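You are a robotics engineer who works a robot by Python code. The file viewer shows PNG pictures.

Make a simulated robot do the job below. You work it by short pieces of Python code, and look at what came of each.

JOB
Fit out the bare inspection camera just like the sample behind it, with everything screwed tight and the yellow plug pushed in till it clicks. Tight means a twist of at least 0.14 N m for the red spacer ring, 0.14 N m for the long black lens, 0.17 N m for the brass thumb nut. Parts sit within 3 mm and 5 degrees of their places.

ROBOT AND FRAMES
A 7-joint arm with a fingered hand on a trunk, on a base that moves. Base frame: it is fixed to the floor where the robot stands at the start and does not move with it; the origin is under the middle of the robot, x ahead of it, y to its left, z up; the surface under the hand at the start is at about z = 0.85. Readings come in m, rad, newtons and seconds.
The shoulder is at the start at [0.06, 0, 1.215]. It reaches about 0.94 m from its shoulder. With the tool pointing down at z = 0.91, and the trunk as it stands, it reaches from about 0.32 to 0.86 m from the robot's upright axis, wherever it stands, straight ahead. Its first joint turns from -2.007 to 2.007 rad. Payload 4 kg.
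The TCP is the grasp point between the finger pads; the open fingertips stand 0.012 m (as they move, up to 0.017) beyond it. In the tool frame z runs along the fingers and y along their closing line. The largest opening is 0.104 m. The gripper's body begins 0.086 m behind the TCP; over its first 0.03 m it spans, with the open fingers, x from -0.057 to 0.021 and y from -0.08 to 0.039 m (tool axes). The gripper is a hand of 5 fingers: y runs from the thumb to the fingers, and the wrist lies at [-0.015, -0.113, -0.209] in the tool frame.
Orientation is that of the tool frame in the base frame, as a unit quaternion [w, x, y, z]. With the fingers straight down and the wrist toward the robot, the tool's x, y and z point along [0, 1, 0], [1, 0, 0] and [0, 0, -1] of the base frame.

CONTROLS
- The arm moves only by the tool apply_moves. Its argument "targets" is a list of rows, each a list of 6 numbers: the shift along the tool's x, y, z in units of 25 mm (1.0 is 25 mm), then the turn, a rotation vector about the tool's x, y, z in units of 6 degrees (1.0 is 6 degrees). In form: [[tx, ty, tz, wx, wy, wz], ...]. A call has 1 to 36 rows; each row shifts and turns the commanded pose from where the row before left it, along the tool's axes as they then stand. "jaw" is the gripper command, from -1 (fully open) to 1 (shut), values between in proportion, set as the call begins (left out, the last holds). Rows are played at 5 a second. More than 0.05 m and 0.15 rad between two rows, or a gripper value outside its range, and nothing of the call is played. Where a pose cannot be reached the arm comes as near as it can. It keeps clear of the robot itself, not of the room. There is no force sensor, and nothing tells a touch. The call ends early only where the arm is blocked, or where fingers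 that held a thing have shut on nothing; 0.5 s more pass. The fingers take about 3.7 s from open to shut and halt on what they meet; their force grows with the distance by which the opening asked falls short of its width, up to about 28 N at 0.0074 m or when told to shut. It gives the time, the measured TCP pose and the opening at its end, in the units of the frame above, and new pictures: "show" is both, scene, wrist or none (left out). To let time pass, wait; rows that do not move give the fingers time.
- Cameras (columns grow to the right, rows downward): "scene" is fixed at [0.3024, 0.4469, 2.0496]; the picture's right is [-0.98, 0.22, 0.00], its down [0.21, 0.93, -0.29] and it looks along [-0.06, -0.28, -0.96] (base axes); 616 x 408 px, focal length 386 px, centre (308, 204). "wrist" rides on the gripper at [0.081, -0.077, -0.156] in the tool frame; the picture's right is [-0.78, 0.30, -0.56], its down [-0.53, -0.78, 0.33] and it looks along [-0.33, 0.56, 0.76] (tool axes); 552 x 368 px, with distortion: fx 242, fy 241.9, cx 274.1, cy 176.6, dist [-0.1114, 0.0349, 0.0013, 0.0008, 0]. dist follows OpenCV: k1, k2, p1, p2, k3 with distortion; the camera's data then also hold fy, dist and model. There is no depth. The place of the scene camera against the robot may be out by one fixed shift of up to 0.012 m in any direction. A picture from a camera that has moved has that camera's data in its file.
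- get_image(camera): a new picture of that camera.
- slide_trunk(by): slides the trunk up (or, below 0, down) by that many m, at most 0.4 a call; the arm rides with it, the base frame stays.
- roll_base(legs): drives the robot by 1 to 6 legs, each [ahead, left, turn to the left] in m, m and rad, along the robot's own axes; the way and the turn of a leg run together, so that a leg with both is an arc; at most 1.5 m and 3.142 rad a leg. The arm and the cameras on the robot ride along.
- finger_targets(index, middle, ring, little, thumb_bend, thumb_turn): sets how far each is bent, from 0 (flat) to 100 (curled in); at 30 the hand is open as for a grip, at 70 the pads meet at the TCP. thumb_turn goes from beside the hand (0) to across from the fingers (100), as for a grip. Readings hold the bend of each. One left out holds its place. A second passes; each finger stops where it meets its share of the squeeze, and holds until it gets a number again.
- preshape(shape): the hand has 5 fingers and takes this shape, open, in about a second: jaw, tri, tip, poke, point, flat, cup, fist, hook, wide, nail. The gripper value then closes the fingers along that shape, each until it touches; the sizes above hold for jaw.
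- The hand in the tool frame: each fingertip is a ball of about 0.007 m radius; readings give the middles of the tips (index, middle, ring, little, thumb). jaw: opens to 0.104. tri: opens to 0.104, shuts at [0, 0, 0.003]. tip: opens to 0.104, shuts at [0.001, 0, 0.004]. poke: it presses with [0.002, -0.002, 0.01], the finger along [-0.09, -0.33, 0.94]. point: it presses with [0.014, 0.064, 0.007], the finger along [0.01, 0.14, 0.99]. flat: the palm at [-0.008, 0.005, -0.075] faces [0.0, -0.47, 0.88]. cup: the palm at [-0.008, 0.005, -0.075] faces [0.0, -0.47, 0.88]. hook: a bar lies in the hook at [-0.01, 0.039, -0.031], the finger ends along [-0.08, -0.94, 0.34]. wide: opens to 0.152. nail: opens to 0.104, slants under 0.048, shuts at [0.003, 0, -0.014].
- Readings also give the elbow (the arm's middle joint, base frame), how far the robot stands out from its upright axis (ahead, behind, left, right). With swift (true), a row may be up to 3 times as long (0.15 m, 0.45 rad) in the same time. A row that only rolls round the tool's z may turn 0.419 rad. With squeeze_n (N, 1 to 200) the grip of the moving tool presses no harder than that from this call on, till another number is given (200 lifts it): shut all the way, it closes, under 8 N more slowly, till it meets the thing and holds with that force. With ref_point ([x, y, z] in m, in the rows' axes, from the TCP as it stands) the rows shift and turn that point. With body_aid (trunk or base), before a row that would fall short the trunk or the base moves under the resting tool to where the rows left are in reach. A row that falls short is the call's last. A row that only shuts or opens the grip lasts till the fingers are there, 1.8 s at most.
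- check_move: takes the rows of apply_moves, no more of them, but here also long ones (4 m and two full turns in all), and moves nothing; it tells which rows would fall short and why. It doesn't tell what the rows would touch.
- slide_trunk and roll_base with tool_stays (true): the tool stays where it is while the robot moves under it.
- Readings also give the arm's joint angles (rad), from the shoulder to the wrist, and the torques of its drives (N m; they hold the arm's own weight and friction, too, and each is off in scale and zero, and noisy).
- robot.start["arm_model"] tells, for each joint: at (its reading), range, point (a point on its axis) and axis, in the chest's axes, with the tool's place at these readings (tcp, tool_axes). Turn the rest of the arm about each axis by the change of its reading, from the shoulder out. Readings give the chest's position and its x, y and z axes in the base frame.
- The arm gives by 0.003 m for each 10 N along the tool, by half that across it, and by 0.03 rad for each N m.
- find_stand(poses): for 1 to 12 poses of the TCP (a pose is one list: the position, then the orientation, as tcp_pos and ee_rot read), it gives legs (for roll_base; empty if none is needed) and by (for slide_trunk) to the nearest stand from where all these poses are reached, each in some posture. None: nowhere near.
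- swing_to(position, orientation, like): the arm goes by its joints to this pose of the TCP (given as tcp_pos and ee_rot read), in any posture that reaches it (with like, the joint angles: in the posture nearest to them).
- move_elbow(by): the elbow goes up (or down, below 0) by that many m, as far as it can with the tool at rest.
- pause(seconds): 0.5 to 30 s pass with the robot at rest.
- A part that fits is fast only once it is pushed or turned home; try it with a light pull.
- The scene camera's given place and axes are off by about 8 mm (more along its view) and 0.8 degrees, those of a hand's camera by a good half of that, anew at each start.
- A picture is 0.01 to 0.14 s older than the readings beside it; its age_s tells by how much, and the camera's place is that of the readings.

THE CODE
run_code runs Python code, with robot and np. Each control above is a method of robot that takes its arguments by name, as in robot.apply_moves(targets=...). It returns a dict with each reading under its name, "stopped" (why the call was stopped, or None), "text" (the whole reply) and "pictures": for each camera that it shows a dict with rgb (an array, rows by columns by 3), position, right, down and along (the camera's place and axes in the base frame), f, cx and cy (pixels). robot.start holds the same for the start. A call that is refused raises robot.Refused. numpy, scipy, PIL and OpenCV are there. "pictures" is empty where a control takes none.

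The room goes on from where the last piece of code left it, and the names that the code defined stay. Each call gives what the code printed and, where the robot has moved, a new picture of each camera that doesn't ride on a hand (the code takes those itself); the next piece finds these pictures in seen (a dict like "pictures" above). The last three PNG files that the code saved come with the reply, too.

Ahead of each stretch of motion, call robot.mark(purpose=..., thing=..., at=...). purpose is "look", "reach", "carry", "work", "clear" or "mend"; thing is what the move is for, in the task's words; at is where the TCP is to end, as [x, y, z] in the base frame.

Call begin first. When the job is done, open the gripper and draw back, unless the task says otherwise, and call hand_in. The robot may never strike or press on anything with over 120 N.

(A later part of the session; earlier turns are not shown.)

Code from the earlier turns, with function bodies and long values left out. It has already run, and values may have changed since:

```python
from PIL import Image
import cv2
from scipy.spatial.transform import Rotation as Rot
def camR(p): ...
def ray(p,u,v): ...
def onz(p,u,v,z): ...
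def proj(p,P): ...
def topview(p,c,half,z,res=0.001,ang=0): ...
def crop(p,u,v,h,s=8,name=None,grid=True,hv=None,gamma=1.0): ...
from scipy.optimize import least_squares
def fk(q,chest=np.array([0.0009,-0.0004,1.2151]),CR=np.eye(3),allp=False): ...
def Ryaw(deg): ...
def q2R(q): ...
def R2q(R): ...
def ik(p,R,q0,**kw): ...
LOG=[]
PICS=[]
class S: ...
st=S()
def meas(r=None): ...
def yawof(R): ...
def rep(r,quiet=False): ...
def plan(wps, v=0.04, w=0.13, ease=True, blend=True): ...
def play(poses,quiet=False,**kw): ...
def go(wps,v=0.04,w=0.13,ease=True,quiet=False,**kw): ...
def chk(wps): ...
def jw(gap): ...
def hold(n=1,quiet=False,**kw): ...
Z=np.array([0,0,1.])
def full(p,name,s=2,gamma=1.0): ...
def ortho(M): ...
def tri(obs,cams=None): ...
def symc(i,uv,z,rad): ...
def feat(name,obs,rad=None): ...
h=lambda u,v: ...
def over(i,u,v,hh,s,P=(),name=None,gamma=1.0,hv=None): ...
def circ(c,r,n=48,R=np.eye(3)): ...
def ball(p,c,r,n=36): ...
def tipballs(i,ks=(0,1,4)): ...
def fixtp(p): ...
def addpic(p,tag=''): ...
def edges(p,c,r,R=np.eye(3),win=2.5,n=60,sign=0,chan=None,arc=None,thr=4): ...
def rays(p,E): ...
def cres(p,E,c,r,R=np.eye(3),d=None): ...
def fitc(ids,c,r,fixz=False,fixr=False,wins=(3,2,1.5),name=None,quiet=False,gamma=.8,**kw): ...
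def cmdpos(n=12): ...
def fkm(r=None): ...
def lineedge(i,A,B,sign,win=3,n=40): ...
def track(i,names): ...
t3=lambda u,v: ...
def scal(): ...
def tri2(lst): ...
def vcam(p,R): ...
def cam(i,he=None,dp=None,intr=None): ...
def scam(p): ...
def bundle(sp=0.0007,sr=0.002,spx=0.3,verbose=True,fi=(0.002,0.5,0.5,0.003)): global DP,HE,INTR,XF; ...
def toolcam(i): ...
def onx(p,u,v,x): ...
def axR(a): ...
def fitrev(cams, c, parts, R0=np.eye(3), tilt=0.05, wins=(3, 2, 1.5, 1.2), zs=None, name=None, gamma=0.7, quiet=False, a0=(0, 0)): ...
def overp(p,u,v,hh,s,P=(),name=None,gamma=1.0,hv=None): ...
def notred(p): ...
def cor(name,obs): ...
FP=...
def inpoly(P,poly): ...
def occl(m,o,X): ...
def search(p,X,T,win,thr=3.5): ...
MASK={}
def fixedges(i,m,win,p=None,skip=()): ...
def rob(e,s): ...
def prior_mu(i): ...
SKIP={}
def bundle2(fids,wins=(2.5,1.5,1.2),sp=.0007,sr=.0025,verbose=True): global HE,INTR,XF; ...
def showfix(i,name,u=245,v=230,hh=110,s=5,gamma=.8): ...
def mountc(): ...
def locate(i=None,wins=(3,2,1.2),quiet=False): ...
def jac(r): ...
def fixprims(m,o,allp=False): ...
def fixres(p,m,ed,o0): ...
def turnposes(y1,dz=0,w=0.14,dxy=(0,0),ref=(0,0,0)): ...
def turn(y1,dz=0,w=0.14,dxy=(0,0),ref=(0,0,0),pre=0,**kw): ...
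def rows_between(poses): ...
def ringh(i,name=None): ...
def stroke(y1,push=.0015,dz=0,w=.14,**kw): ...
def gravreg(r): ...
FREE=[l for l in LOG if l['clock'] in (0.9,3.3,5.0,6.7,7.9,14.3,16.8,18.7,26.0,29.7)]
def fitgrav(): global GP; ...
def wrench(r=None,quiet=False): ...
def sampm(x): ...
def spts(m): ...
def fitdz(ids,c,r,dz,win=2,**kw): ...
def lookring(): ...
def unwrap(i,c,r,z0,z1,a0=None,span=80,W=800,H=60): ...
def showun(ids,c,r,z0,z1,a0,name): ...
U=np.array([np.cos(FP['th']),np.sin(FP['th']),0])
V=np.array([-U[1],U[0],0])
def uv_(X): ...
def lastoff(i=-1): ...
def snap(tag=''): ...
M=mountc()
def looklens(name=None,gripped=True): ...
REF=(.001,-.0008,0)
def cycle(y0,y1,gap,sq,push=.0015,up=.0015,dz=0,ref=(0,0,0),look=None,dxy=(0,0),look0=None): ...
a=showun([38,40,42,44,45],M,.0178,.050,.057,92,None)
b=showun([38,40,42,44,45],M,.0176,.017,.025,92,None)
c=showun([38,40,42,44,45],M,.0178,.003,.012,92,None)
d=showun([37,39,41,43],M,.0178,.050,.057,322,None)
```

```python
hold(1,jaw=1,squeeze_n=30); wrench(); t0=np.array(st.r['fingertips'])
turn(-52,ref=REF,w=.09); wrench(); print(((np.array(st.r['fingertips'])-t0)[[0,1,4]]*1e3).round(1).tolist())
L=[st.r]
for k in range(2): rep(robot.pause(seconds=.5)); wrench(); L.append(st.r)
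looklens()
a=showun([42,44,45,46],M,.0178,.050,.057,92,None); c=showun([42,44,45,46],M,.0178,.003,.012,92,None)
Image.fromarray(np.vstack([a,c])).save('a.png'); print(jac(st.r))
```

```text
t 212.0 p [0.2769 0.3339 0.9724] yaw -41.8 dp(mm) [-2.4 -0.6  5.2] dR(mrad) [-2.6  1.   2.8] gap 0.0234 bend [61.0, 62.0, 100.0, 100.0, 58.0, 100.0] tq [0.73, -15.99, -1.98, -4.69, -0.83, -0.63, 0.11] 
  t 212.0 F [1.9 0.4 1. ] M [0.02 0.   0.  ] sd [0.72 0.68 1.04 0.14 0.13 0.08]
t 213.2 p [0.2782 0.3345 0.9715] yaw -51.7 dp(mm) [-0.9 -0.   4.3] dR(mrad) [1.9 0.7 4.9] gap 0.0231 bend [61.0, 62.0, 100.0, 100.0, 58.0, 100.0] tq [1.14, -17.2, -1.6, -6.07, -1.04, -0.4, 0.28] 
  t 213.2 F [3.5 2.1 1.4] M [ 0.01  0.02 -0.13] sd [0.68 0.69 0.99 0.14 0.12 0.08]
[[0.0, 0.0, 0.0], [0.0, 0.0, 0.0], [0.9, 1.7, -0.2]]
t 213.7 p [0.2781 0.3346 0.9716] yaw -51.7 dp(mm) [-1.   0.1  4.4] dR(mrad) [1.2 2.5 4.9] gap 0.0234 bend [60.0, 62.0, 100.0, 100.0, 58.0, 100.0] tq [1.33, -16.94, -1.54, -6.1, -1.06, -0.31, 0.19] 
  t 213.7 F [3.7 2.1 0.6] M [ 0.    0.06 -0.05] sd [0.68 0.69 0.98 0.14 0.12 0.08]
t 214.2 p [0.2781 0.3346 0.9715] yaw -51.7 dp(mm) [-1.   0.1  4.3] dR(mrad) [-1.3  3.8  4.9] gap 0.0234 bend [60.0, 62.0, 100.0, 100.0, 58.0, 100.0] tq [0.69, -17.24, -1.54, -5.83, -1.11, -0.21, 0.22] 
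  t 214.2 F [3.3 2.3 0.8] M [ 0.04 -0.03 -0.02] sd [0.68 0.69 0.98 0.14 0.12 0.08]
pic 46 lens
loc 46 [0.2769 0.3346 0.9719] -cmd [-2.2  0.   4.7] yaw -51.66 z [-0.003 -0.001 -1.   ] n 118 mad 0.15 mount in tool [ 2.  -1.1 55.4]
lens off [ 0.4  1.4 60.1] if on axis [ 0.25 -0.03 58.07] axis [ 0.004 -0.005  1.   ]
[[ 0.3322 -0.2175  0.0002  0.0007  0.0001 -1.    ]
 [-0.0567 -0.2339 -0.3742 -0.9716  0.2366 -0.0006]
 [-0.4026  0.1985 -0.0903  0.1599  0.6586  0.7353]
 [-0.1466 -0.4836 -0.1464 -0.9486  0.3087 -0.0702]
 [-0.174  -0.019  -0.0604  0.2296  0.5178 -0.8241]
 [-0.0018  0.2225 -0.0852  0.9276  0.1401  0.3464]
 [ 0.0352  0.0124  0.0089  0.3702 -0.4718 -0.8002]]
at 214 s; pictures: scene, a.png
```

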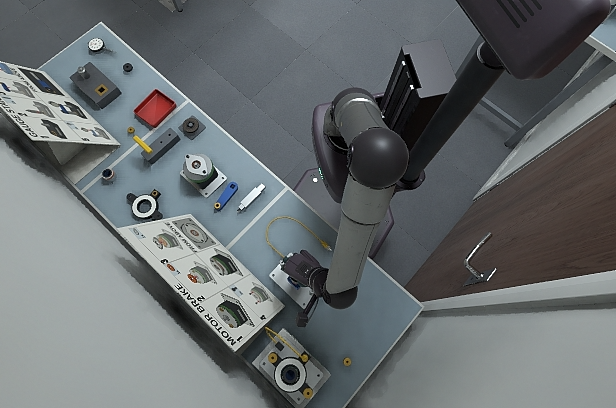

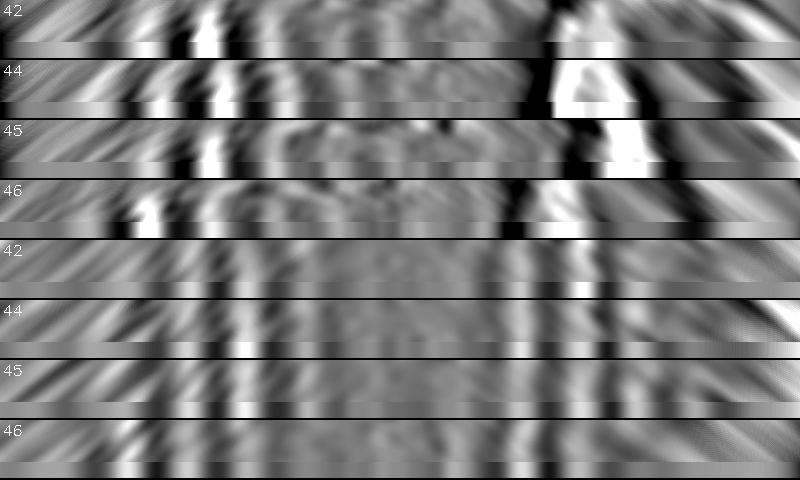

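```python
LP=dict(ro=.040,rw=.038,ri=.0235,rwi=.024,h=.021,ze=-.003,te=.006,we=.011,d=.0575,rh=.0034,ds=.05,zs=-.002,rg=.008,rk=.0045,ws=.011,ls=.061)
LS=dict(ro=.002,rw=.002,ri=.002,rwi=.002,h=.002,ze=.002,te=.002,we=.002,d=.0001,rh=.0005,ds=.002,zs=.002,rg=.001,rk=.001,ws=.002,ls=.002); LP0=dict(LP)
def lightprims(m,c,R,o,allp=False):
    u,v,z=R.T; out={}; ol=R.T@(o-c)
    def seg(n,A,B,k,m0=.12): t=np.linspace(m0,1-m0,k)[:,None]; out[n]=(A+(B-A)*t,np.tile((B-A)/np.linalg.norm(B-A),(k,1)))
    def arc(n,cc,r,a0,a1,k,b=None):
        if b is None: q=R.T@(o-cc); b=np.arctan2(q[1],q[0])
        a=b+np.radians(np.linspace(a0,a1,k)); out[n]=(cc+r*np.c_[np.cos(a),np.sin(a),0*a]@R.T,np.c_[-np.sin(a),np.cos(a),0*a]@R.T)
    arc('wo',c,m['rw'],0,352,45); arc('wi',c,m['rwi'],0,350,36); arc('bo',c-z*m['h'],m['ro'],-75,75,16)
    for nm,s in (('L',1),('R',-1)):
        e=c+v*s*m['d']+z*m['ze']; arc('h'+nm,e,m['rh'],0,330,12)
        a=s*np.pi/2+np.radians(np.linspace(-85,85,12)); N=np.c_[np.cos(a),np.sin(a),0*a]@R.T; low=(N@(o-e)>m['we'])[:,None] if not isinstance(allp,dict) else allp['e'+nm]
        out['e'+nm]=(e+N*m['we']-low*z*m['te'],np.cross(z,N)); out['_e'+nm]=low
        for k in (1,-1):
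            low=(k*ol[0]>m['we']) if not isinstance(allp,dict) else allp['s%s%d'%(nm,k)]; A=e+u*k*m['we']-low*z*m['te']; seg('s%s%d'%(nm,k),A,A-v*s*.017,5); out['_s%s%d'%(nm,k)]=low
    s=c-u*m['ds']+z*m['zs']; arc('go',s,m['rg'],0,340,18); arc('gi',s,m['rk'],0,330,12)
    fl={k[1:]:out.pop(k) for k in list(out) if k[0]=='_'}; return out,fl
def fitlight(cams,c,R,free=False,wins=(3,2,1.2),sz=.003,stilt=.02,masks=None,name=None,gamma=.6):
    keys=list(LP) if free else []; x0=np.r_[c,0,0,0,[LP0[k] for k in keys]]; x=np.r_[c,0,0,0,[LP[k] for k in keys]]; sg=np.r_[1,1,sz,stilt,stilt,1,[LS[k] for k in keys]]
    def un(x): return {**LP,**dict(zip(keys,x[6:]))},x[:3],R@Rot.from_rotvec(x[3:6]).as_matrix()
    for win in wins:
        ED=[]
        for j,p in enumerate(cams):
            pr,fl=lightprims(*un(x),p['position']); ed={}
            for n,(X,T) in pr.items():
                E,N,ok=search(p,X,T,min(win,1.5) if n[0] in 'hg' and win<3 else win)
                for poly in (masks[j] if masks else []): ok&=~inpoly(E,poly)
                if ok.any(): ed[n]=(E[ok],N[ok],ok)
            ED.append((ed,fl))
        def f(y):
            r=[]
            for p,(ed,fl) in zip(cams,ED):
                pr,_=lightprims(*un(y),p['position'],fl); X=np.vstack([pr[n][0][e[2]] for n,e in ed.items()]); r.append(np.sum((proj(p,X)-np.vstack([e[0] for e in ed.values()]))*np.vstack([e[1] for e in ed.values()]),1))
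            return np.r_[rob(np.concatenate(r),win/3)/.6,(y-x0)/sg]
        s=least_squares(f,x,x_scale=1e-3); x=s.x
    m,c,Rn=un(x); sd=np.sqrt(np.diag(np.linalg.inv(s.jac.T@s.jac))); print('light',c,'+-',(sd[:6]*1e3).round(1),'u',Rn[:,0].round(3),'yaw %.2f'%np.degrees(np.arctan2(Rn[1,0],Rn[0,0])),'z',Rn[:,2].round(3),'mad %.2f'%(np.median(abs(s.fun[:-len(x)]))*.6))
    if free: LP.update(m); print({k:round(v*1e3,1) for k,v in LP.items()})
    if name:
        ims=[]
        for p,(ed,fl) in list(zip(cams,ED))[-2:]:
            C=np.vstack([a for a,b in lightprims(m,c,Rn,p['position'])[0].values()]); uv=proj(p,C); mm=(uv.max(0)+uv.min(0))/2; hh=int(np.ptp(uv,axis=0).max()*.6); sc_=max(2,1000//(2*hh)); W=1000 if len(cams)==1 else 900
            ims.append(cv2.resize(overp(p,mm[0],mm[1],hh,sc_,[C,p['position']+rays(p,np.vstack([e[0] for e in ed.values()]))],gamma=gamma),(W,W)))
        Image.fromarray(np.hstack(ims)).save(name)
    return c,Rn
Rz=lambda d: Rot.from_rotvec([0,0,np.radians(d)]).as_matrix()
print([XF[n] for n in('earL','earR','sock')])
Lc=(XF['earL']+XF['earR'])/2+Z*.003; d=XF['earL']-XF['earR']; LR=Rz(np.degrees(np.arctan2(d[1],d[0]))-90)
Lc,LR=fitlight([cam(i) for i in (0,1,2)],Lc,LR,free=True,stilt=1e-4,wins=(3,2,1.5,1.2),name='a.png')
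print(uv_(Lc),'T handle',tri({0:h(428,263),1:h(390,196),2:h(362,115)}),tri({0:h(496,268),1:h(473,174),2:h(449,58)}))
```

```text
[array([0.6576, 0.044 , 0.8709]), array([ 0.7366, -0.0367,  0.8709]), array([ 0.6625, -0.0321,  0.8688])]
light [0.6991 0.004  0.8687] +- [0.6 0.1 0.7 0.1 0.1 1.9] u [ 0.711  0.703 -0.   ] yaw 44.70 z [ 0. -0.  1.] mad 0.13
{'ro': np.float64(39.0), 'rw': np.float64(36.5), 'ri': np.float64(23.5), 'rwi': np.float64(23.5), 'h': np.float64(18.3), 'ze': np.float64(-0.4), 'te': np.float64(5.8), 'we': np.float64(11.5), 'd': np.float64(57.5), 'rh': np.float64(3.1), 'ds': np.float64(51.1), 'zs': np.float64(-0.3), 'rg': np.float64(5.0), 'rk': np.float64(5.0), 'ws': np.float64(11.0), 'ls': np.float64(61.0)}
[ 0.5714 -0.4029  0.8687] T handle (array([ 0.6431, -0.1382,  0.938 ]), [[0.0, -0.3], [0.3, -0.2], [0.1, 1.0]]) (array([ 0.6824, -0.1998,  0.9456]), [[-0.1, 0.4], [-0.1, -0.4], [-0.0, -0.3]])
at 214 s; pictures: a.png
```

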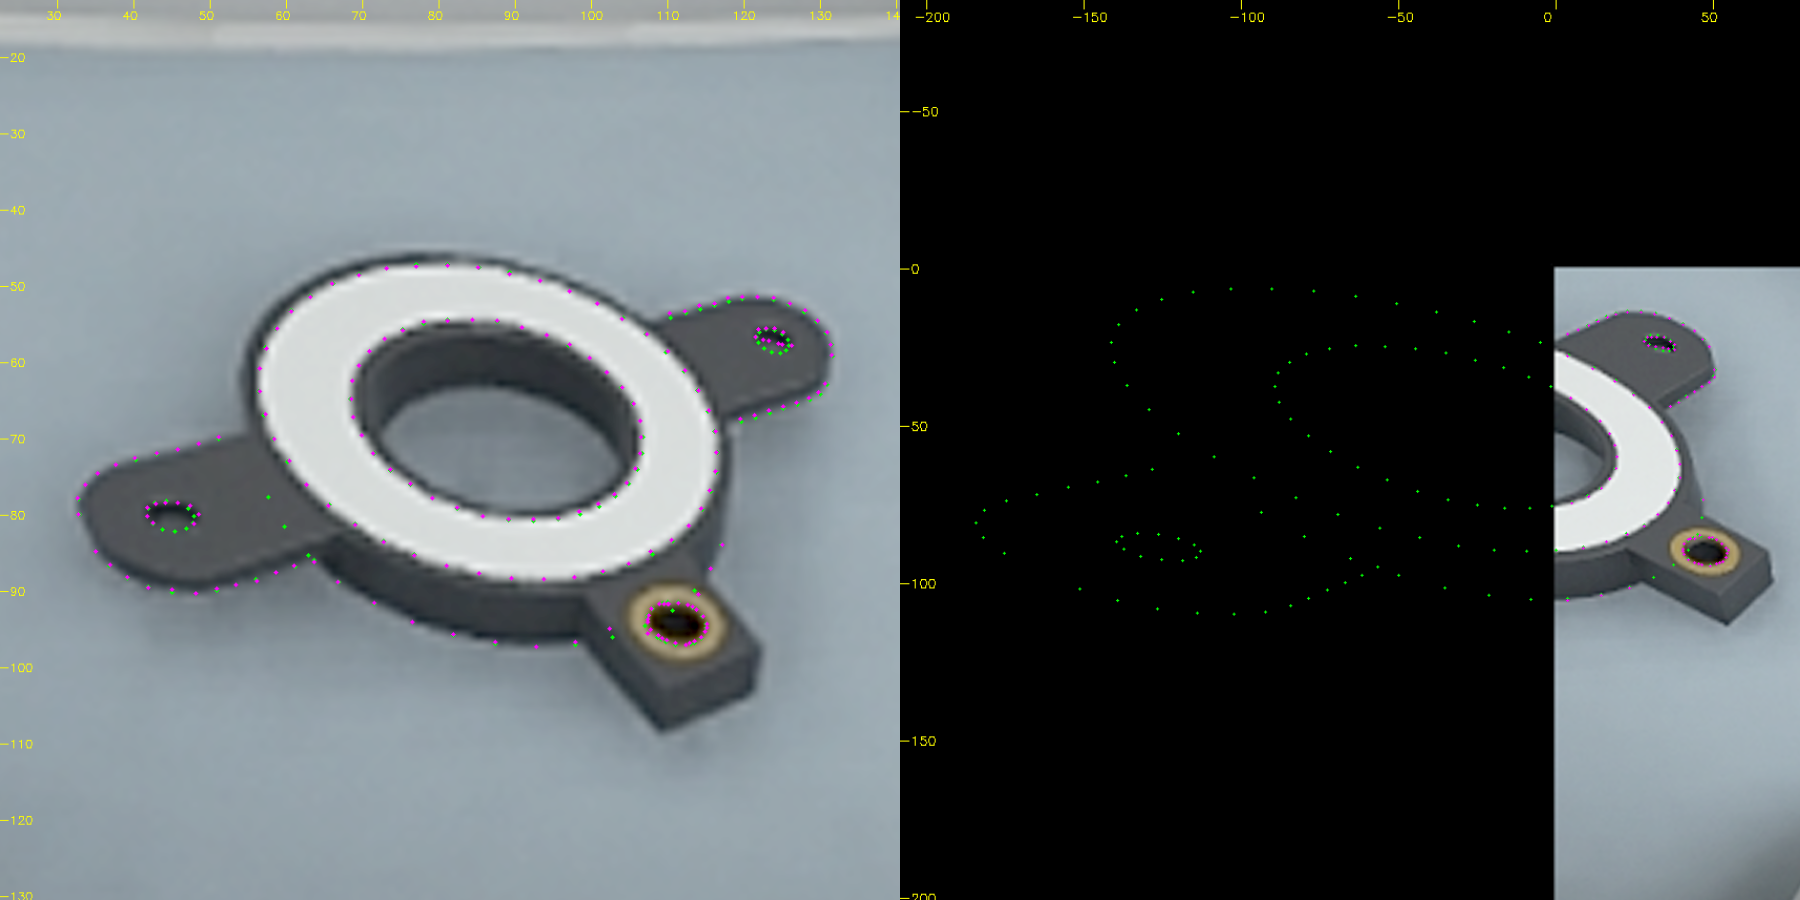

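```python
LP['rg']=LP0['rg']=.009; LP0['ze']=-.0005; LP0['zs']=0; LP0['h']=.0185; LP0['rw']=.037
def P_(u,v,z): return U*u+V*v+Z*z
off=np.array([-.002,0,.003])
W=[(st.cp+Z*.055,Ryaw(-42)),(P_(.44,-.385,1.02),Ryaw(55)),(Lc*[1,1,0]+Z*.975-off-U*.01,Ryaw(80)),(Lc+Z*.04-off,Ryaw(83))]
r=robot.check_move(targets=rows_between([(st.cp,st.cR)]+W+[(Lc-Z*.008,Ryaw(83))])); print(r['text'])
if 'every row is in reach' in r:
    robot.mark(purpose='clear',thing='long black lens',at=list(st.cp+Z*.055))
    hold(1,jaw=jw(.044)); FREE.append(LOG[-1]); wrench()
    robot.mark(purpose='reach',thing='ring light',at=list(Lc-Z*.005))
    go(W,jaw=-1,w=.14); FREE.append(LOG[-1]); i=snap('over light'); st.y=83
    over(i,276,184,276,3,[circ(Lc,.0365),tipballs(i)],'a.png',hv=184,gamma=.7); print(st.r['text'])
```

```text
every row is in reach
fingertips at the last pose, as now bent (base frame): [[0.694, 0.025, 0.86], [0.71, 0.021, 0.861], [0.724, -0.003, 0.93], [0.735, -0.006, 0.934], [0.697, -0.019, 0.861]]
t 215.7 p [0.2788 0.3357 0.9722] yaw -51.8 dp(mm) [-0.3  1.2  5. ] dR(mrad) [0. 0. 3.] gap 0.0452 bend [53.0, 53.0, 96.0, 97.0, 53.0, 100.0] tq [0.17, -16.03, -0.84, -4.08, -0.47, -0.72, -0.02] 
  t 215.7 F [ 0.1 -0.4 -0.1] M [0.03 0.01 0.06] sd [0.68 0.69 0.98 0.14 0.12 0.08]
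t 221.0 p [0.7021 0.0026 0.9084] yaw 82.9 dp(mm) [ 1.  -1.4  2.7] dR(mrad) [ 4.4  5.7 -1.9] gap 0.1029 bend [31.0, 30.0, 95.0, 96.0, 30.0, 97.0] tq [0.15, -24.55, 5.23, -3.14, 0.64, -0.08, 0.07] 
pic 47 over light
clock: 221.0
tcp_pos: [0.7021, 0.0026, 0.9084]
ee_rot: [-0.003, 0.062, 0.998, 0.002]
finger_gap: 0.1029
shape: tri
bend: [31.0, 30.0, 95.0, 96.0, 30.0, 97.0]
fingertips: [[0.0089, 0.0566, 0.0026], [-0.0084, 0.0599, 0.0041], [-0.024, -0.0078, -0.0559], [-0.0373, -0.0089, -0.0623], [-0.0002, -0.0596, 0.0018]]
joint angles: [0.471, 1.539, 1.028, 0.695, -0.429, 1.166, -1.553]
joint torques: [0.15, -24.55, 5.23, -3.14, 0.64, -0.08, 0.07]
elbow: [0.3742, -0.1595, 1.2262]
joints allow a turn about the tool's z of: [3.491, -0.349]
trunk travel left (down, up): [-0.795, 0.195]
robot x, y, heading: [-0.001, -0.0035, 0.0]
stands out: [0.768, 0.276, 0.276, 0.276]
chest position: [0.0028, 0.0007, 1.2142]
chest axes: [[1.0, 0.0, -0.0023], [0.0, 1.0, 0.0], [0.0023, 0.0, 1.0]]
at 221 s; pictures: scene, a.png
```

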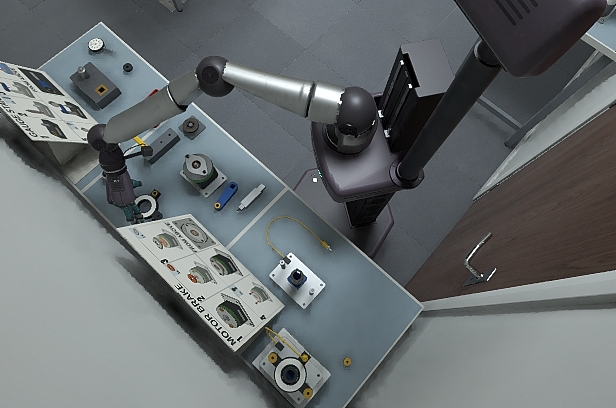

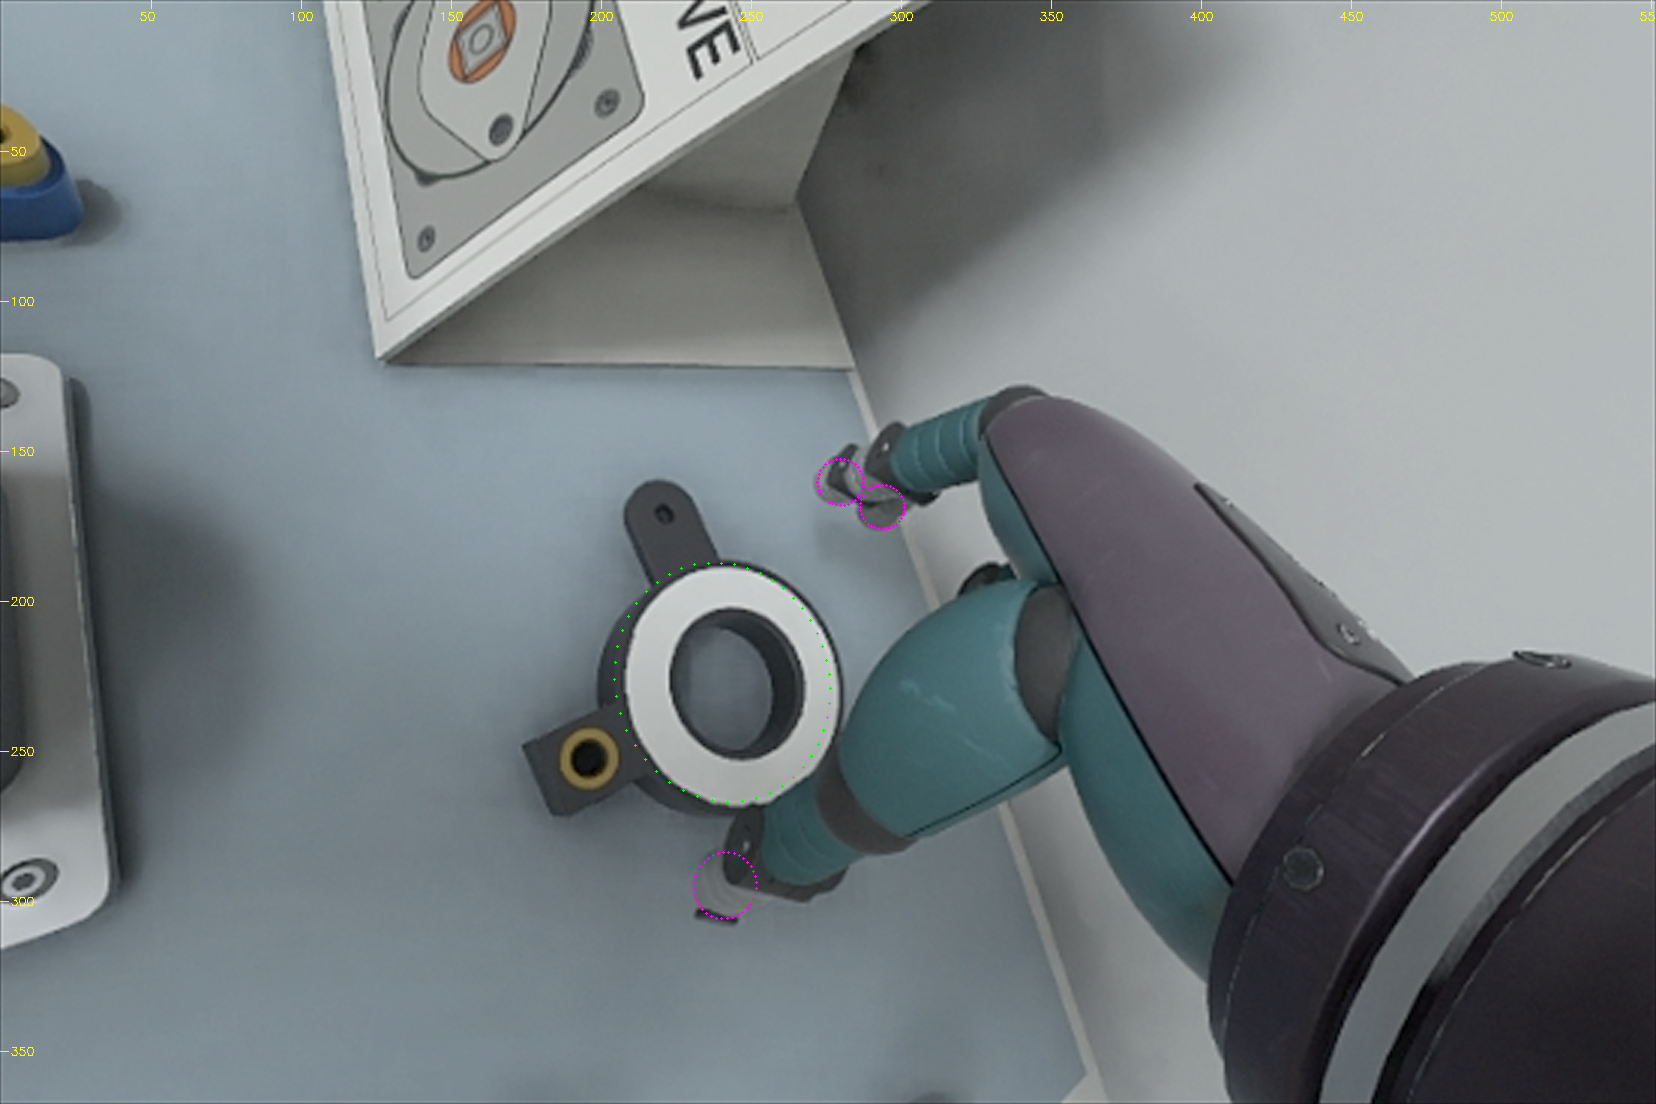

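```python
OPENPOLY=np.array([(270,150),(295,138),(325,126),(365,130),(470,215),(552,222),(552,368),(400,368),(350,262),(290,292),(270,304),(240,311),(228,305),(228,285),(243,265),(268,255),(278,243),(283,215),(300,198),(318,185),(285,180),(270,168)])
c=cam(47); L1=onz(c,245,227.5,.869)
L1,LR1=fitlight([c],L1,LR,free=True,stilt=1e-4,sz=.002,wins=(3,2,1.5,1.2),masks=[[OPENPOLY]],name='a.png'); d=c['tR'].T@(L1-c['tp']); print(d)
print(tri({0:proj(cam(0),Lc)[0],1:proj(cam(1),Lc)[0],47:proj(c,L1)[0]}), proj(c,XF['ms1']))
```

```text
light [0.703  0.0041 0.868 ] +- [0.4 0.4 0.9 0.1 0.1 3.7] u [ 0.711  0.703 -0.   ] yaw 44.66 z [ 0. -0.  1.] mad 0.08
{'ro': np.float64(39.5), 'rw': np.float64(36.7), 'ri': np.float64(23.5), 'rwi': np.float64(23.6), 'h': np.float64(18.1), 'ze': np.float64(-0.5), 'te': np.float64(5.3), 'we': np.float64(11.8), 'd': np.float64(57.5), 'rh': np.float64(3.3), 'ds': np.float64(51.4), 'zs': np.float64(-0.4), 'rg': np.float64(7.8), 'rk': np.float64(5.1), 'ws': np.float64(11.0), 'ls': np.float64(61.0)}
[-0.0007  0.0004  0.0404]
(array([0.7058, 0.0061, 0.8606]), [[0.1, -0.1], [-0.5, -0.2], [-0.6, 0.4]]) [[ -7.4902 129.4919]]
at 221 s; pictures: a.png
```

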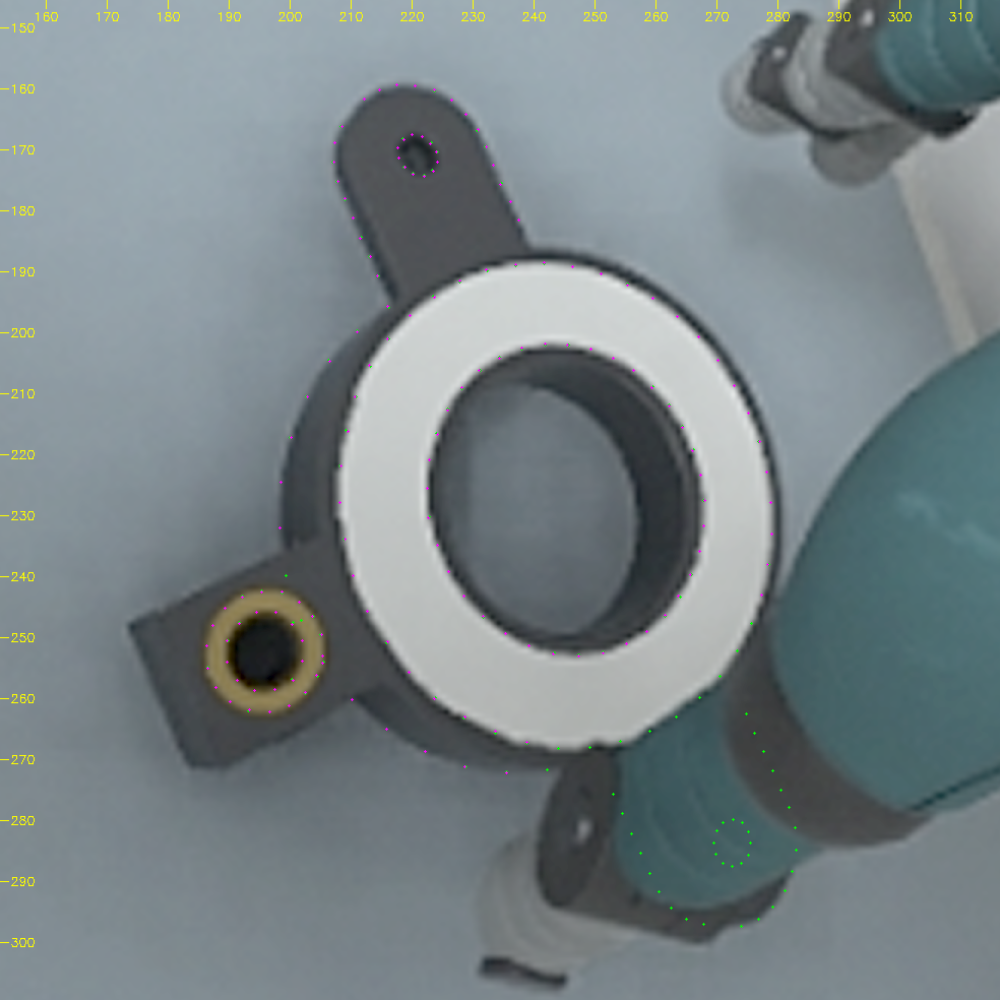

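```python
LP['rg']=.0086
go([(st.cp+st.cR@np.array([-.0012,.0008,.0448]),st.cR)],v=.015); wrench(); FREE.append(LOG[-1])
hold(1,jaw=1,squeeze_n=12); print(st.r['fingertips']); i=snap('light gripped')
GPOLY=np.array([(266,160),(290,138),(325,126),(365,130),(470,215),(552,222),(552,368),(400,368),(350,262),(290,292),(270,300),(240,300),(232,280),(238,266),(250,258),(274,250),(278,240),(283,215),(300,198),(318,188),(285,188),(266,174)])
Rt=cam(i)['tR']
Lt,LRt=fitlight([toolcam(i)],np.array([0.0005,-.0005,-.0044]),Rt.T@LR1,wins=(4,3,2,1.2),masks=[[GPOLY]],name='a.png')
```

```text
t 223.4 p [0.7021 0.0043 0.8634] yaw 83.3 dp(mm) [-0.3 -0.3  2.5] dR(mrad) [2.1 1.9 6.1] gap 0.1029 bend [31.0, 30.0, 95.0, 96.0, 30.0, 97.0] tq [0.58, -24.56, 4.74, -2.95, 0.67, -0.01, 0.07] 
  t 223.4 F [-0.1 -0.5  0.4] M [-0.03 -0.02 -0.07] sd [0.79 0.51 0.73 0.12 0.15 0.09]
t 225.4 p [0.7022 0.0043 0.8634] yaw 83.3 dp(mm) [-0.2 -0.3  2.5] dR(mrad) [2.1 1.9 6.1] gap 0.0829 bend [36.0, 40.0, 100.0, 100.0, 41.0, 99.0] tq [0.04, -23.95, 5.03, -3.52, 0.74, 0.17, 0.0] 
[[0.0075, 0.0494, 0.0065], [-0.0094, 0.0463, 0.0033], [-0.0259, -0.0077, -0.0617], [-0.0365, -0.0069, -0.0677], [0.0006, -0.0434, 0.0043]]
pic 48 light gripped
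light [ 0.0002  0.0024 -0.0027] +- [0.1 0.2 0.3 3.6 6.  2.5] u [-0.631  0.776 -0.006] yaw 129.14 z [ 0.007 -0.002 -1.   ] mad 0.10
at 225 s; pictures: scene, a.png
```

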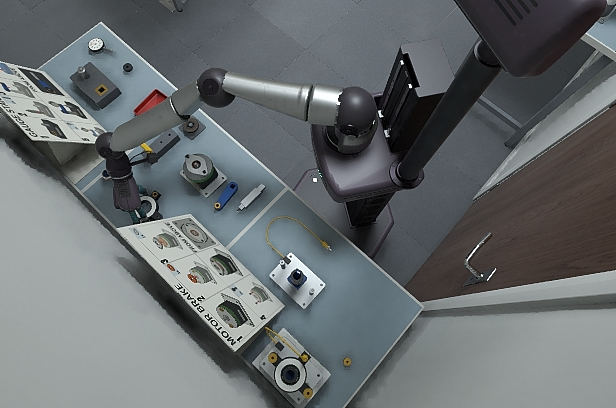

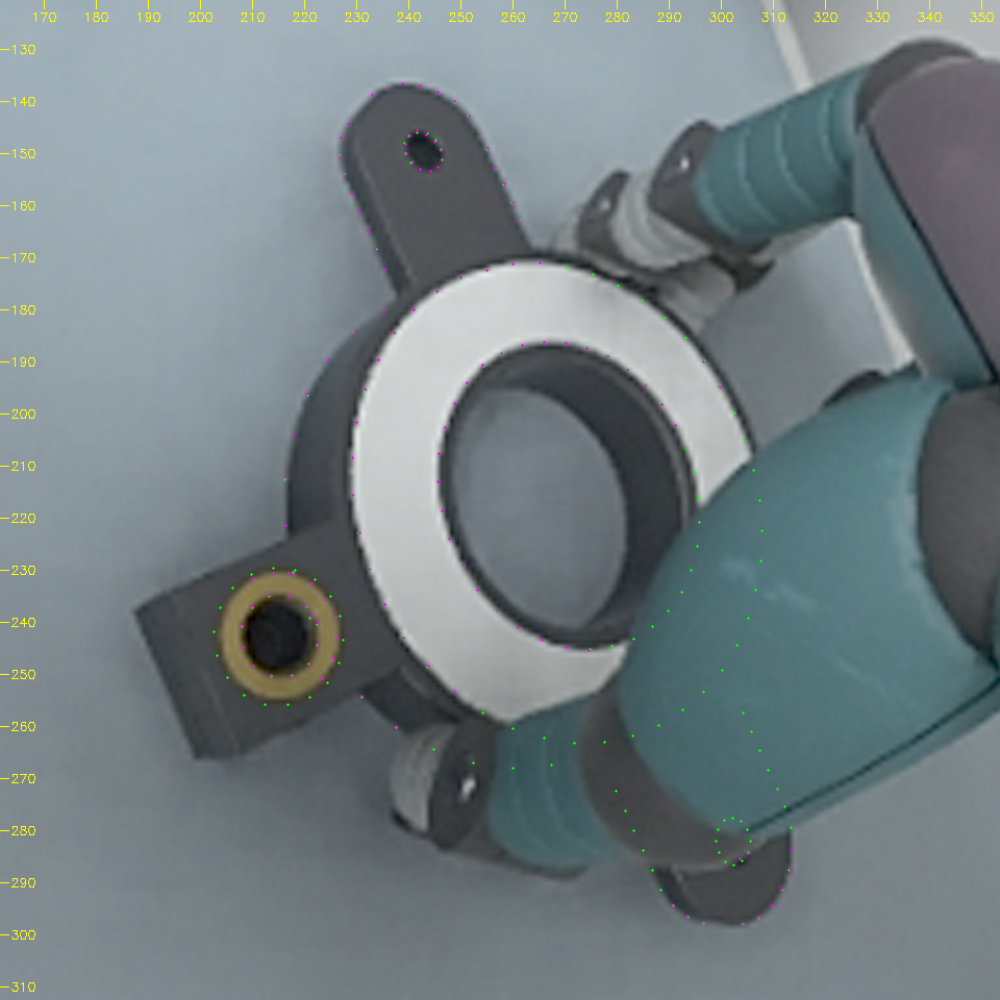

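```python
LP['rg']=.0078
RF=Rz(np.degrees(FP['th']))
def toolfor(c,R,ct,Rt): Rtool=R@Rt.T; return np.array(c)-Rtool@ct,Rtool
off=np.array([-.0017,.0005,.003]); pT,RT=toolfor([FP['cx'],FP['cy'],0.999],RF,Lt,LRt); print(pT,yawof(RT))
robot.mark(purpose='carry',thing='ring light',at=[FP['cx'],FP['cy'],0.963])
go([(st.cp+Z*.08-U*.012,st.cR),(P_(.46,-.385,1.02),Ryaw(80)),(pT-off+Z*.022,RT),(pT-off,RT)],v=.036); wrench()
def looklight(name=None,name2=None):
    global Lt,LRt
    i=snap('light'); tc=toolcam(i); Lt,LRt=fitlight([tc],Lt,LRt,wins=(4,3,2,1.2),masks=[[GPOLY]],name=name2,stilt=.05)
    u,v,z=LRt.T; hull=lambda X:cv2.convexHull(proj(tc,X).astype(np.float32))[:,0]
    MASK[i]=[GPOLY,hull(np.vstack([circ(Lt+z*k,.042,24,LRt) for k in(0,-.019)])),hull(np.vstack([circ(Lt+v*s*.0575+z*k,.014,24,LRt) for k in(0,-.006) for s in(1,-1)])),hull(np.array([Lt-u*a+v*b+z*k for a in(.03,.066) for b in(-.014,.014) for k in(0,-.019)]))]; SKIP[i]=('mi','mo'); c=locate()
    C=c['tp']+c['tR']@Lt; R=c['tR']@LRt; print('light-axis',((C-[FP['cx'],FP['cy'],FP['z3']])*1e3).round(1),'rot err mrad',(Rot.from_matrix(R@RF.T).as_rotvec()*1e3).round(1))
    if name: showfix(i,name,u=250,v=215,hh=120,s=5)
    return C,R
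C,R=looklight('a.png','b.png')
```

```text
[0.2772 0.3342 0.9963] 74.70189087528175
t 230.6 p [0.2781 0.3346 0.9971] yaw 75.2 dp(mm) [-0.8  0.9  3.8] dR(mrad) [5.5 4.1 8.4] gap 0.0827 bend [36.0, 40.0, 100.0, 100.0, 41.0, 99.0] tq [-0.48, -11.28, 2.83, -4.03, -0.12, -0.93, 0.01] 
  t 230.6 F [-0.3  0.6  0.6] M [ 0.02 -0.05  0.01] sd [0.78 1.22 2.04 0.14 0.14 0.1 ]
pic 49 light
light [ 0.0002  0.0024 -0.0025] +- [0.1 0.1 0.3 3.5 5.9 2. ] u [-0.628  0.778 -0.019] yaw 128.93 z [ 0.029 -0.    -1.   ] mad 0.10
loc 49 [0.2774 0.3339 0.9974] -cmd [-1.4  0.2  4.1] yaw 75.15 z [-0.013  0.005 -1.   ] n 76 mad 0.14 mount in tool [-0.6  2.5 80.9]
light-axis [ 0.4 -0.3 39.6] rot err mrad [ -2.1 -14.8  11.3]
at 231 s; pictures: scene, b.png, a.png
```

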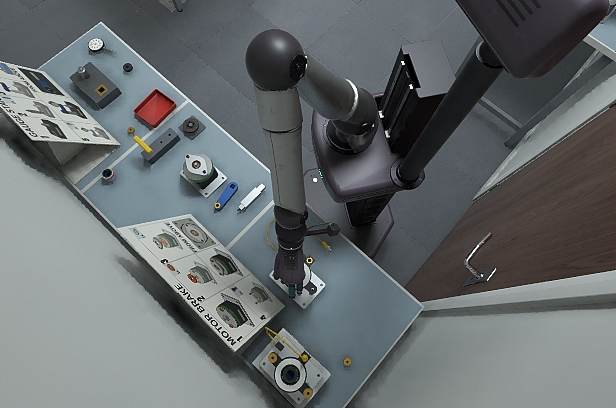

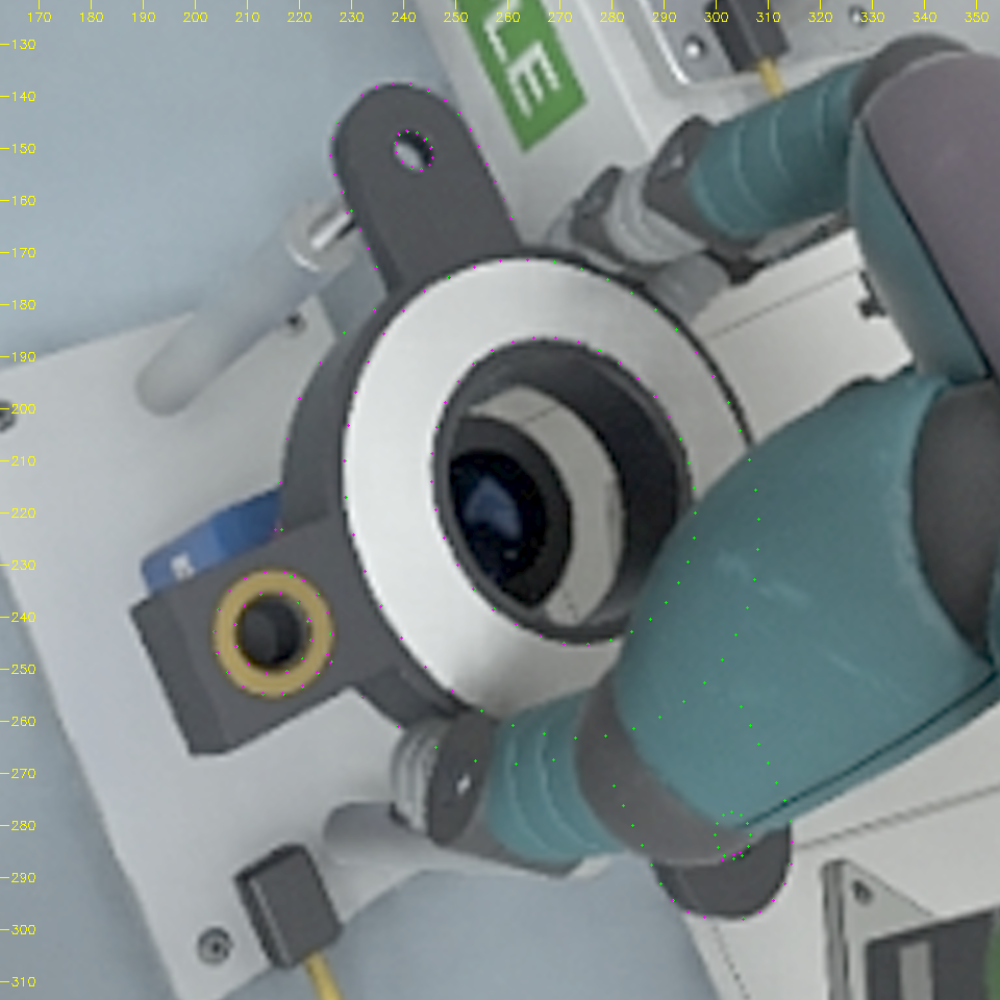

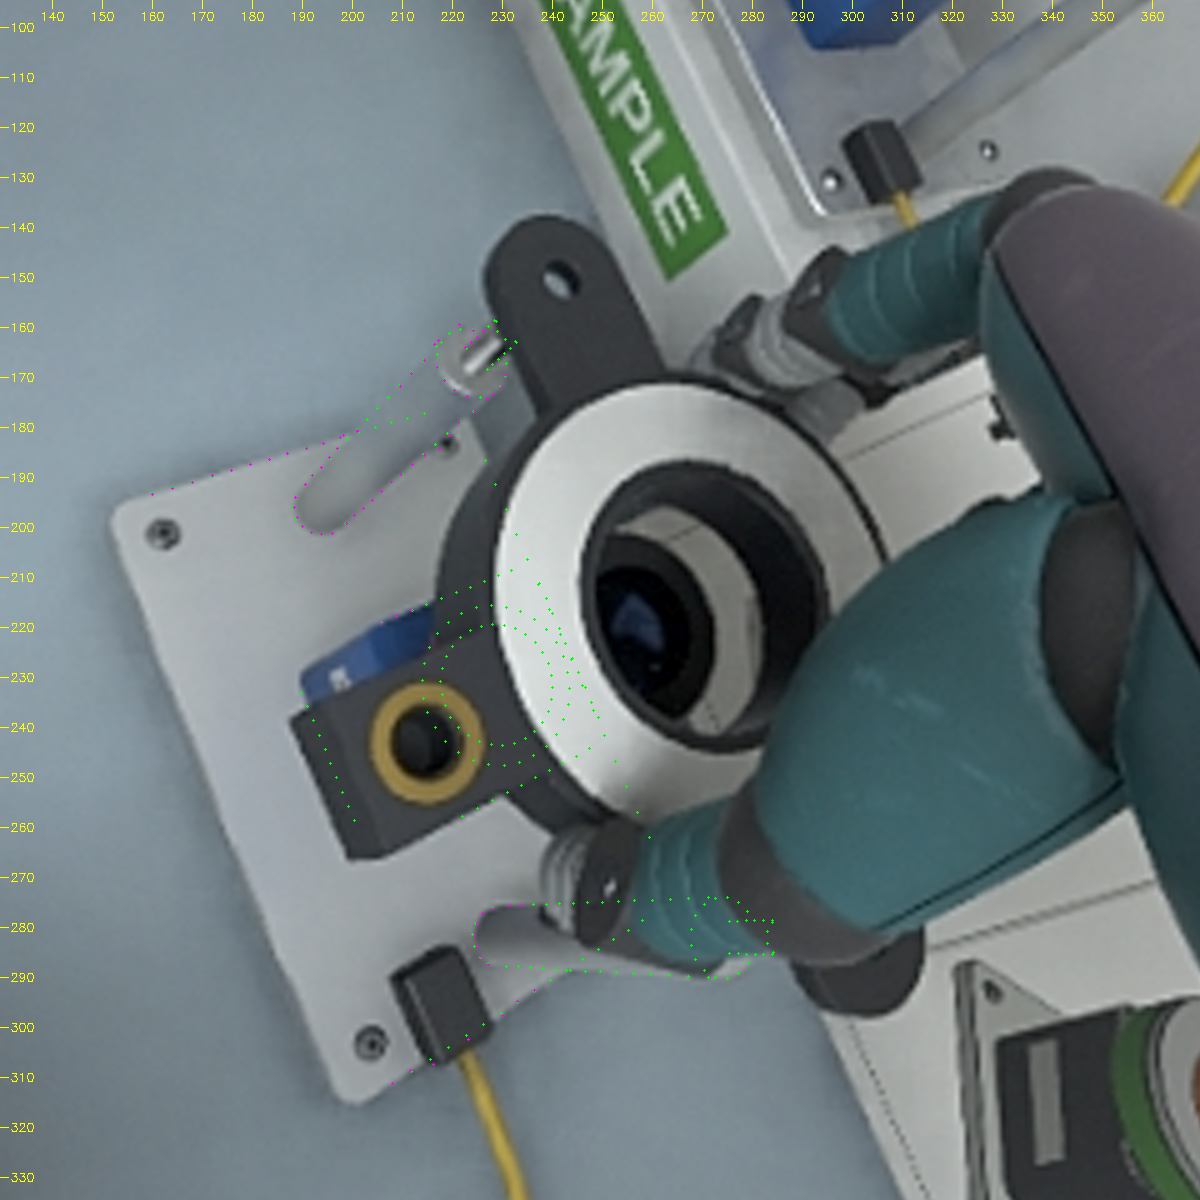

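```python
def corr(C,R,Cd,Rd):
    dR=Rd@R.T; c=cam(len(PICS)-1); return st.cp+(np.array(Cd)+dR@(c['tp']-C)-c['tp']),dR@st.cR
go([corr(C,R,[FP['cx'],FP['cy'],FP['z3']+.0255],RF)],v=.007); wrench()
C,R=looklight('a.png')
```

```text
t 232.8 p [0.2788 0.3323 0.9835] yaw 74.0 dp(mm) [ 0.4 -1.7  4.4] dR(mrad) [ 2.9  1.4 -0.7] gap 0.0827 bend [36.0, 40.0, 100.0, 100.0, 41.0, 99.0] tq [0.0, -11.91, 3.15, -3.57, -0.17, -0.85, 0.03] 
  t 232.8 F [-0.5 -0.4  2. ] M [ 0.03 -0.03 -0.  ] sd [0.76 1.2  2.   0.14 0.14 0.1 ]
pic 50 light
light [ 0.0001  0.0024 -0.0025] +- [0.1 0.1 0.3 3.5 5.9 2. ] u [-0.628  0.778 -0.019] yaw 128.94 z [ 0.03 -0.   -1.  ] mad 0.11
loc 50 [0.2784 0.3325 0.9837] -cmd [ 0.  -1.6  4.5] yaw 74.08 z [-0.024  0.005 -1.   ] n 58 mad 0.16 mount in tool [ 0.3  3.8 67.2]
light-axis [ 1.4 -1.8 25.9] rot err mrad [-2.7 -5.4 -7.6]
at 233 s; pictures: scene, a.png
```

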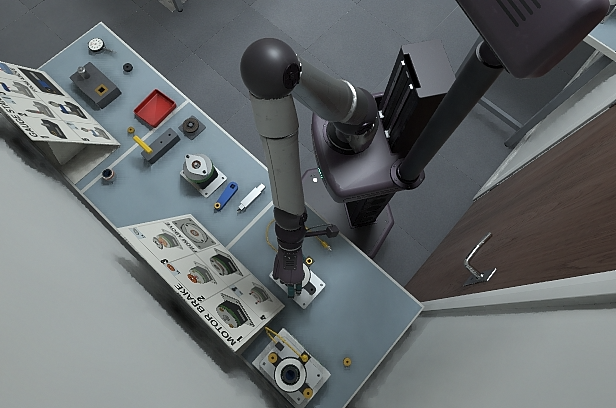

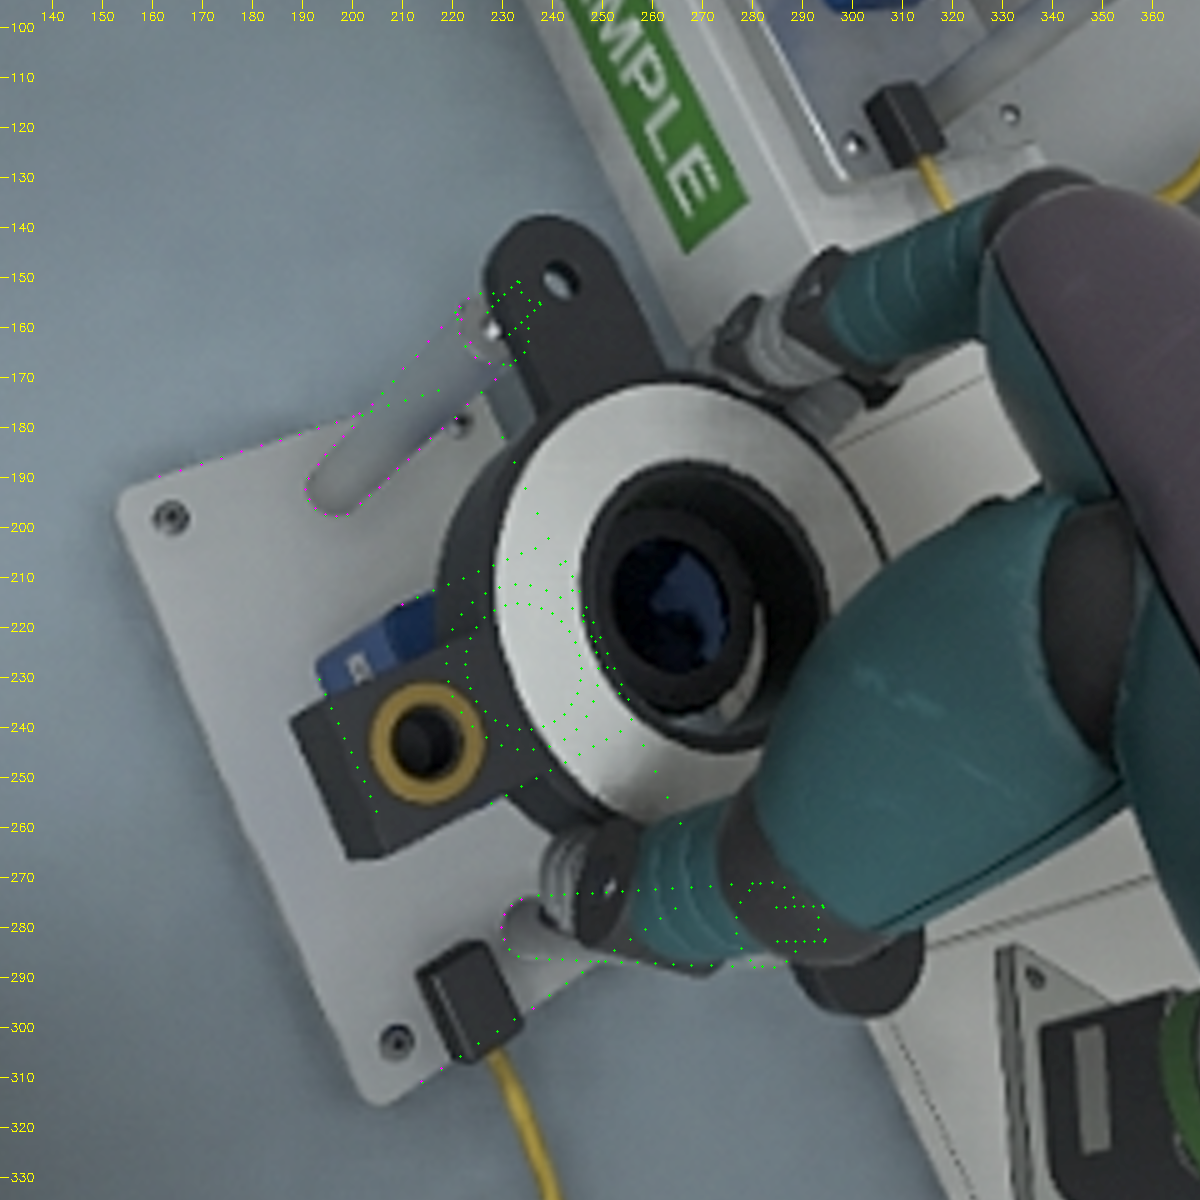

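```python
go([(st.cp+[-.0012,.0016,-.001],Rz(.25)@st.cR)],v=.002,ease=False); wrench()
C,R=looklight()
```

```text
t 233.8 p [0.2772 0.3348 0.9829] yaw 74.6 dp(mm) [-0.  -0.8  4.8] dR(mrad) [-0.7  3.9  5.1] gap 0.0827 bend [36.0, 40.0, 100.0, 100.0, 41.0, 99.0] tq [-0.23, -12.75, 2.74, -4.22, -0.03, -0.88, 0.11] 
  t 233.8 F [-0.2 -0.8  3.6] M [-0.04  0.01 -0.09] sd [0.75 1.19 1.99 0.14 0.14 0.1 ]
pic 51 light
light [ 0.0001  0.0024 -0.0025] +- [0.1 0.2 0.3 3.6 5.9 2. ] u [-0.628  0.778 -0.019] yaw 128.93 z [ 0.03  -0.001 -1.   ] mad 0.10
loc 51 [0.2769 0.3348 0.9824] -cmd [-0.4 -0.8  4.3] yaw 74.59 z [-0.025  0.002 -1.   ] n 55 mad 0.11 mount in tool [-1.9  2.2 65.9]
light-axis [-0.1  0.6 24.6] rot err mrad [-5.5 -3.6  1.3]
at 234 s; pictures: scene
```

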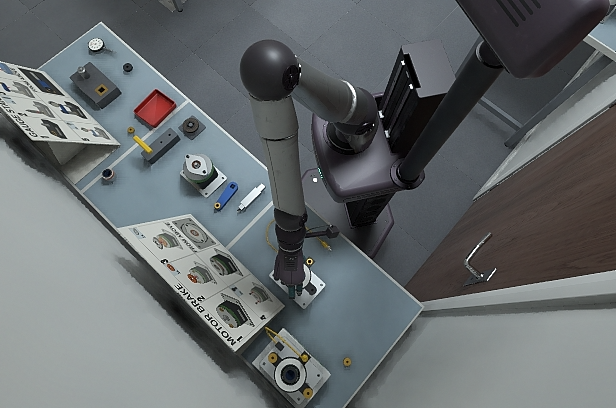

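```python
go([(st.cp+[0,-.0002,-.005],st.cR)],v=.002,ease=False); w_=wrench()
C,R=looklight(None,'a.png')
if w_[2]>-3 and C[2]-FP['z3']<.0212 and np.linalg.norm(Rot.from_matrix(R@RF.T).as_rotvec())<.025:
    go([(st.cp+[0,0,-(C[2]-FP['z3']-.0058)-.001],st.cR)],v=.004); wrench(); C,R=looklight(None,'b.png')
```

```text
t 234.9 p [0.2769 0.3353 0.978 ] yaw 74.5 dp(mm) [-0.3 -0.1  4.9] dR(mrad) [-0.9  1.9  3.1] gap 0.0786 bend [37.0, 40.0, 100.0, 100.0, 43.0, 99.0] tq [-0.52, -11.25, 2.79, -3.5, -0.08, -0.72, 0.01] 
  t 234.9 F [-0.1  1.2 -2.1] M [-0.02 -0.03 -0.01] sd [0.75 1.19 1.98 0.14 0.14 0.1 ]
pic 52 light
light [-0.0001  0.0022 -0.0033] +- [0.1 0.2 0.3 3.4 5.8 2. ] u [-0.621  0.784 -0.006] yaw 128.40 z [ 0.018  0.007 -1.   ] mad 0.11
loc 52 [0.2765 0.3352 0.978 ] -cmd [-0.7 -0.3  4.9] yaw 74.51 z [-0.024  0.002 -1.   ] n 49 mad 0.16 mount in tool [-2.1  1.9 61.5]
light-axis [-0.3  0.6 21.1] rot err mrad [-9.6  8.6  9.5]
t 236.7 p [0.2762 0.334  0.9624] yaw 74.5 dp(mm) [-1.  -1.4  5.6] dR(mrad) [1.  1.7 3.1] gap 0.0786 bend [37.0, 41.0, 100.0, 100.0, 42.0, 99.0] tq [-0.68, -10.7, 2.89, -2.05, -0.22, -0.32, -0.03] 
  t 236.7 F [-1.2  1.  -4.4] M [ 0.02 -0.03  0.06] sd [0.73 1.17 1.94 0.14 0.14 0.1 ]
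pic 53 light
light [-0.0001  0.0015 -0.0042] +- [0.1 0.1 0.3 3.5 5.8 2. ] u [-0.623  0.782 -0.015] yaw 128.51 z [ 0.023 -0.001 -1.   ] mad 0.09
loc 53 [0.2765 0.3352 0.9631] -cmd [-0.8 -0.2  6.3] yaw 74.41 z [-0.023  0.005 -1.   ] n 43 mad 0.13 mount in tool [-1.8  1.7 46.6]
light-axis [-0.6  0.1  7.1] rot err mrad [-0.4  0.8  5.8]
at 237 s; pictures: scene, a.png, b.png
```

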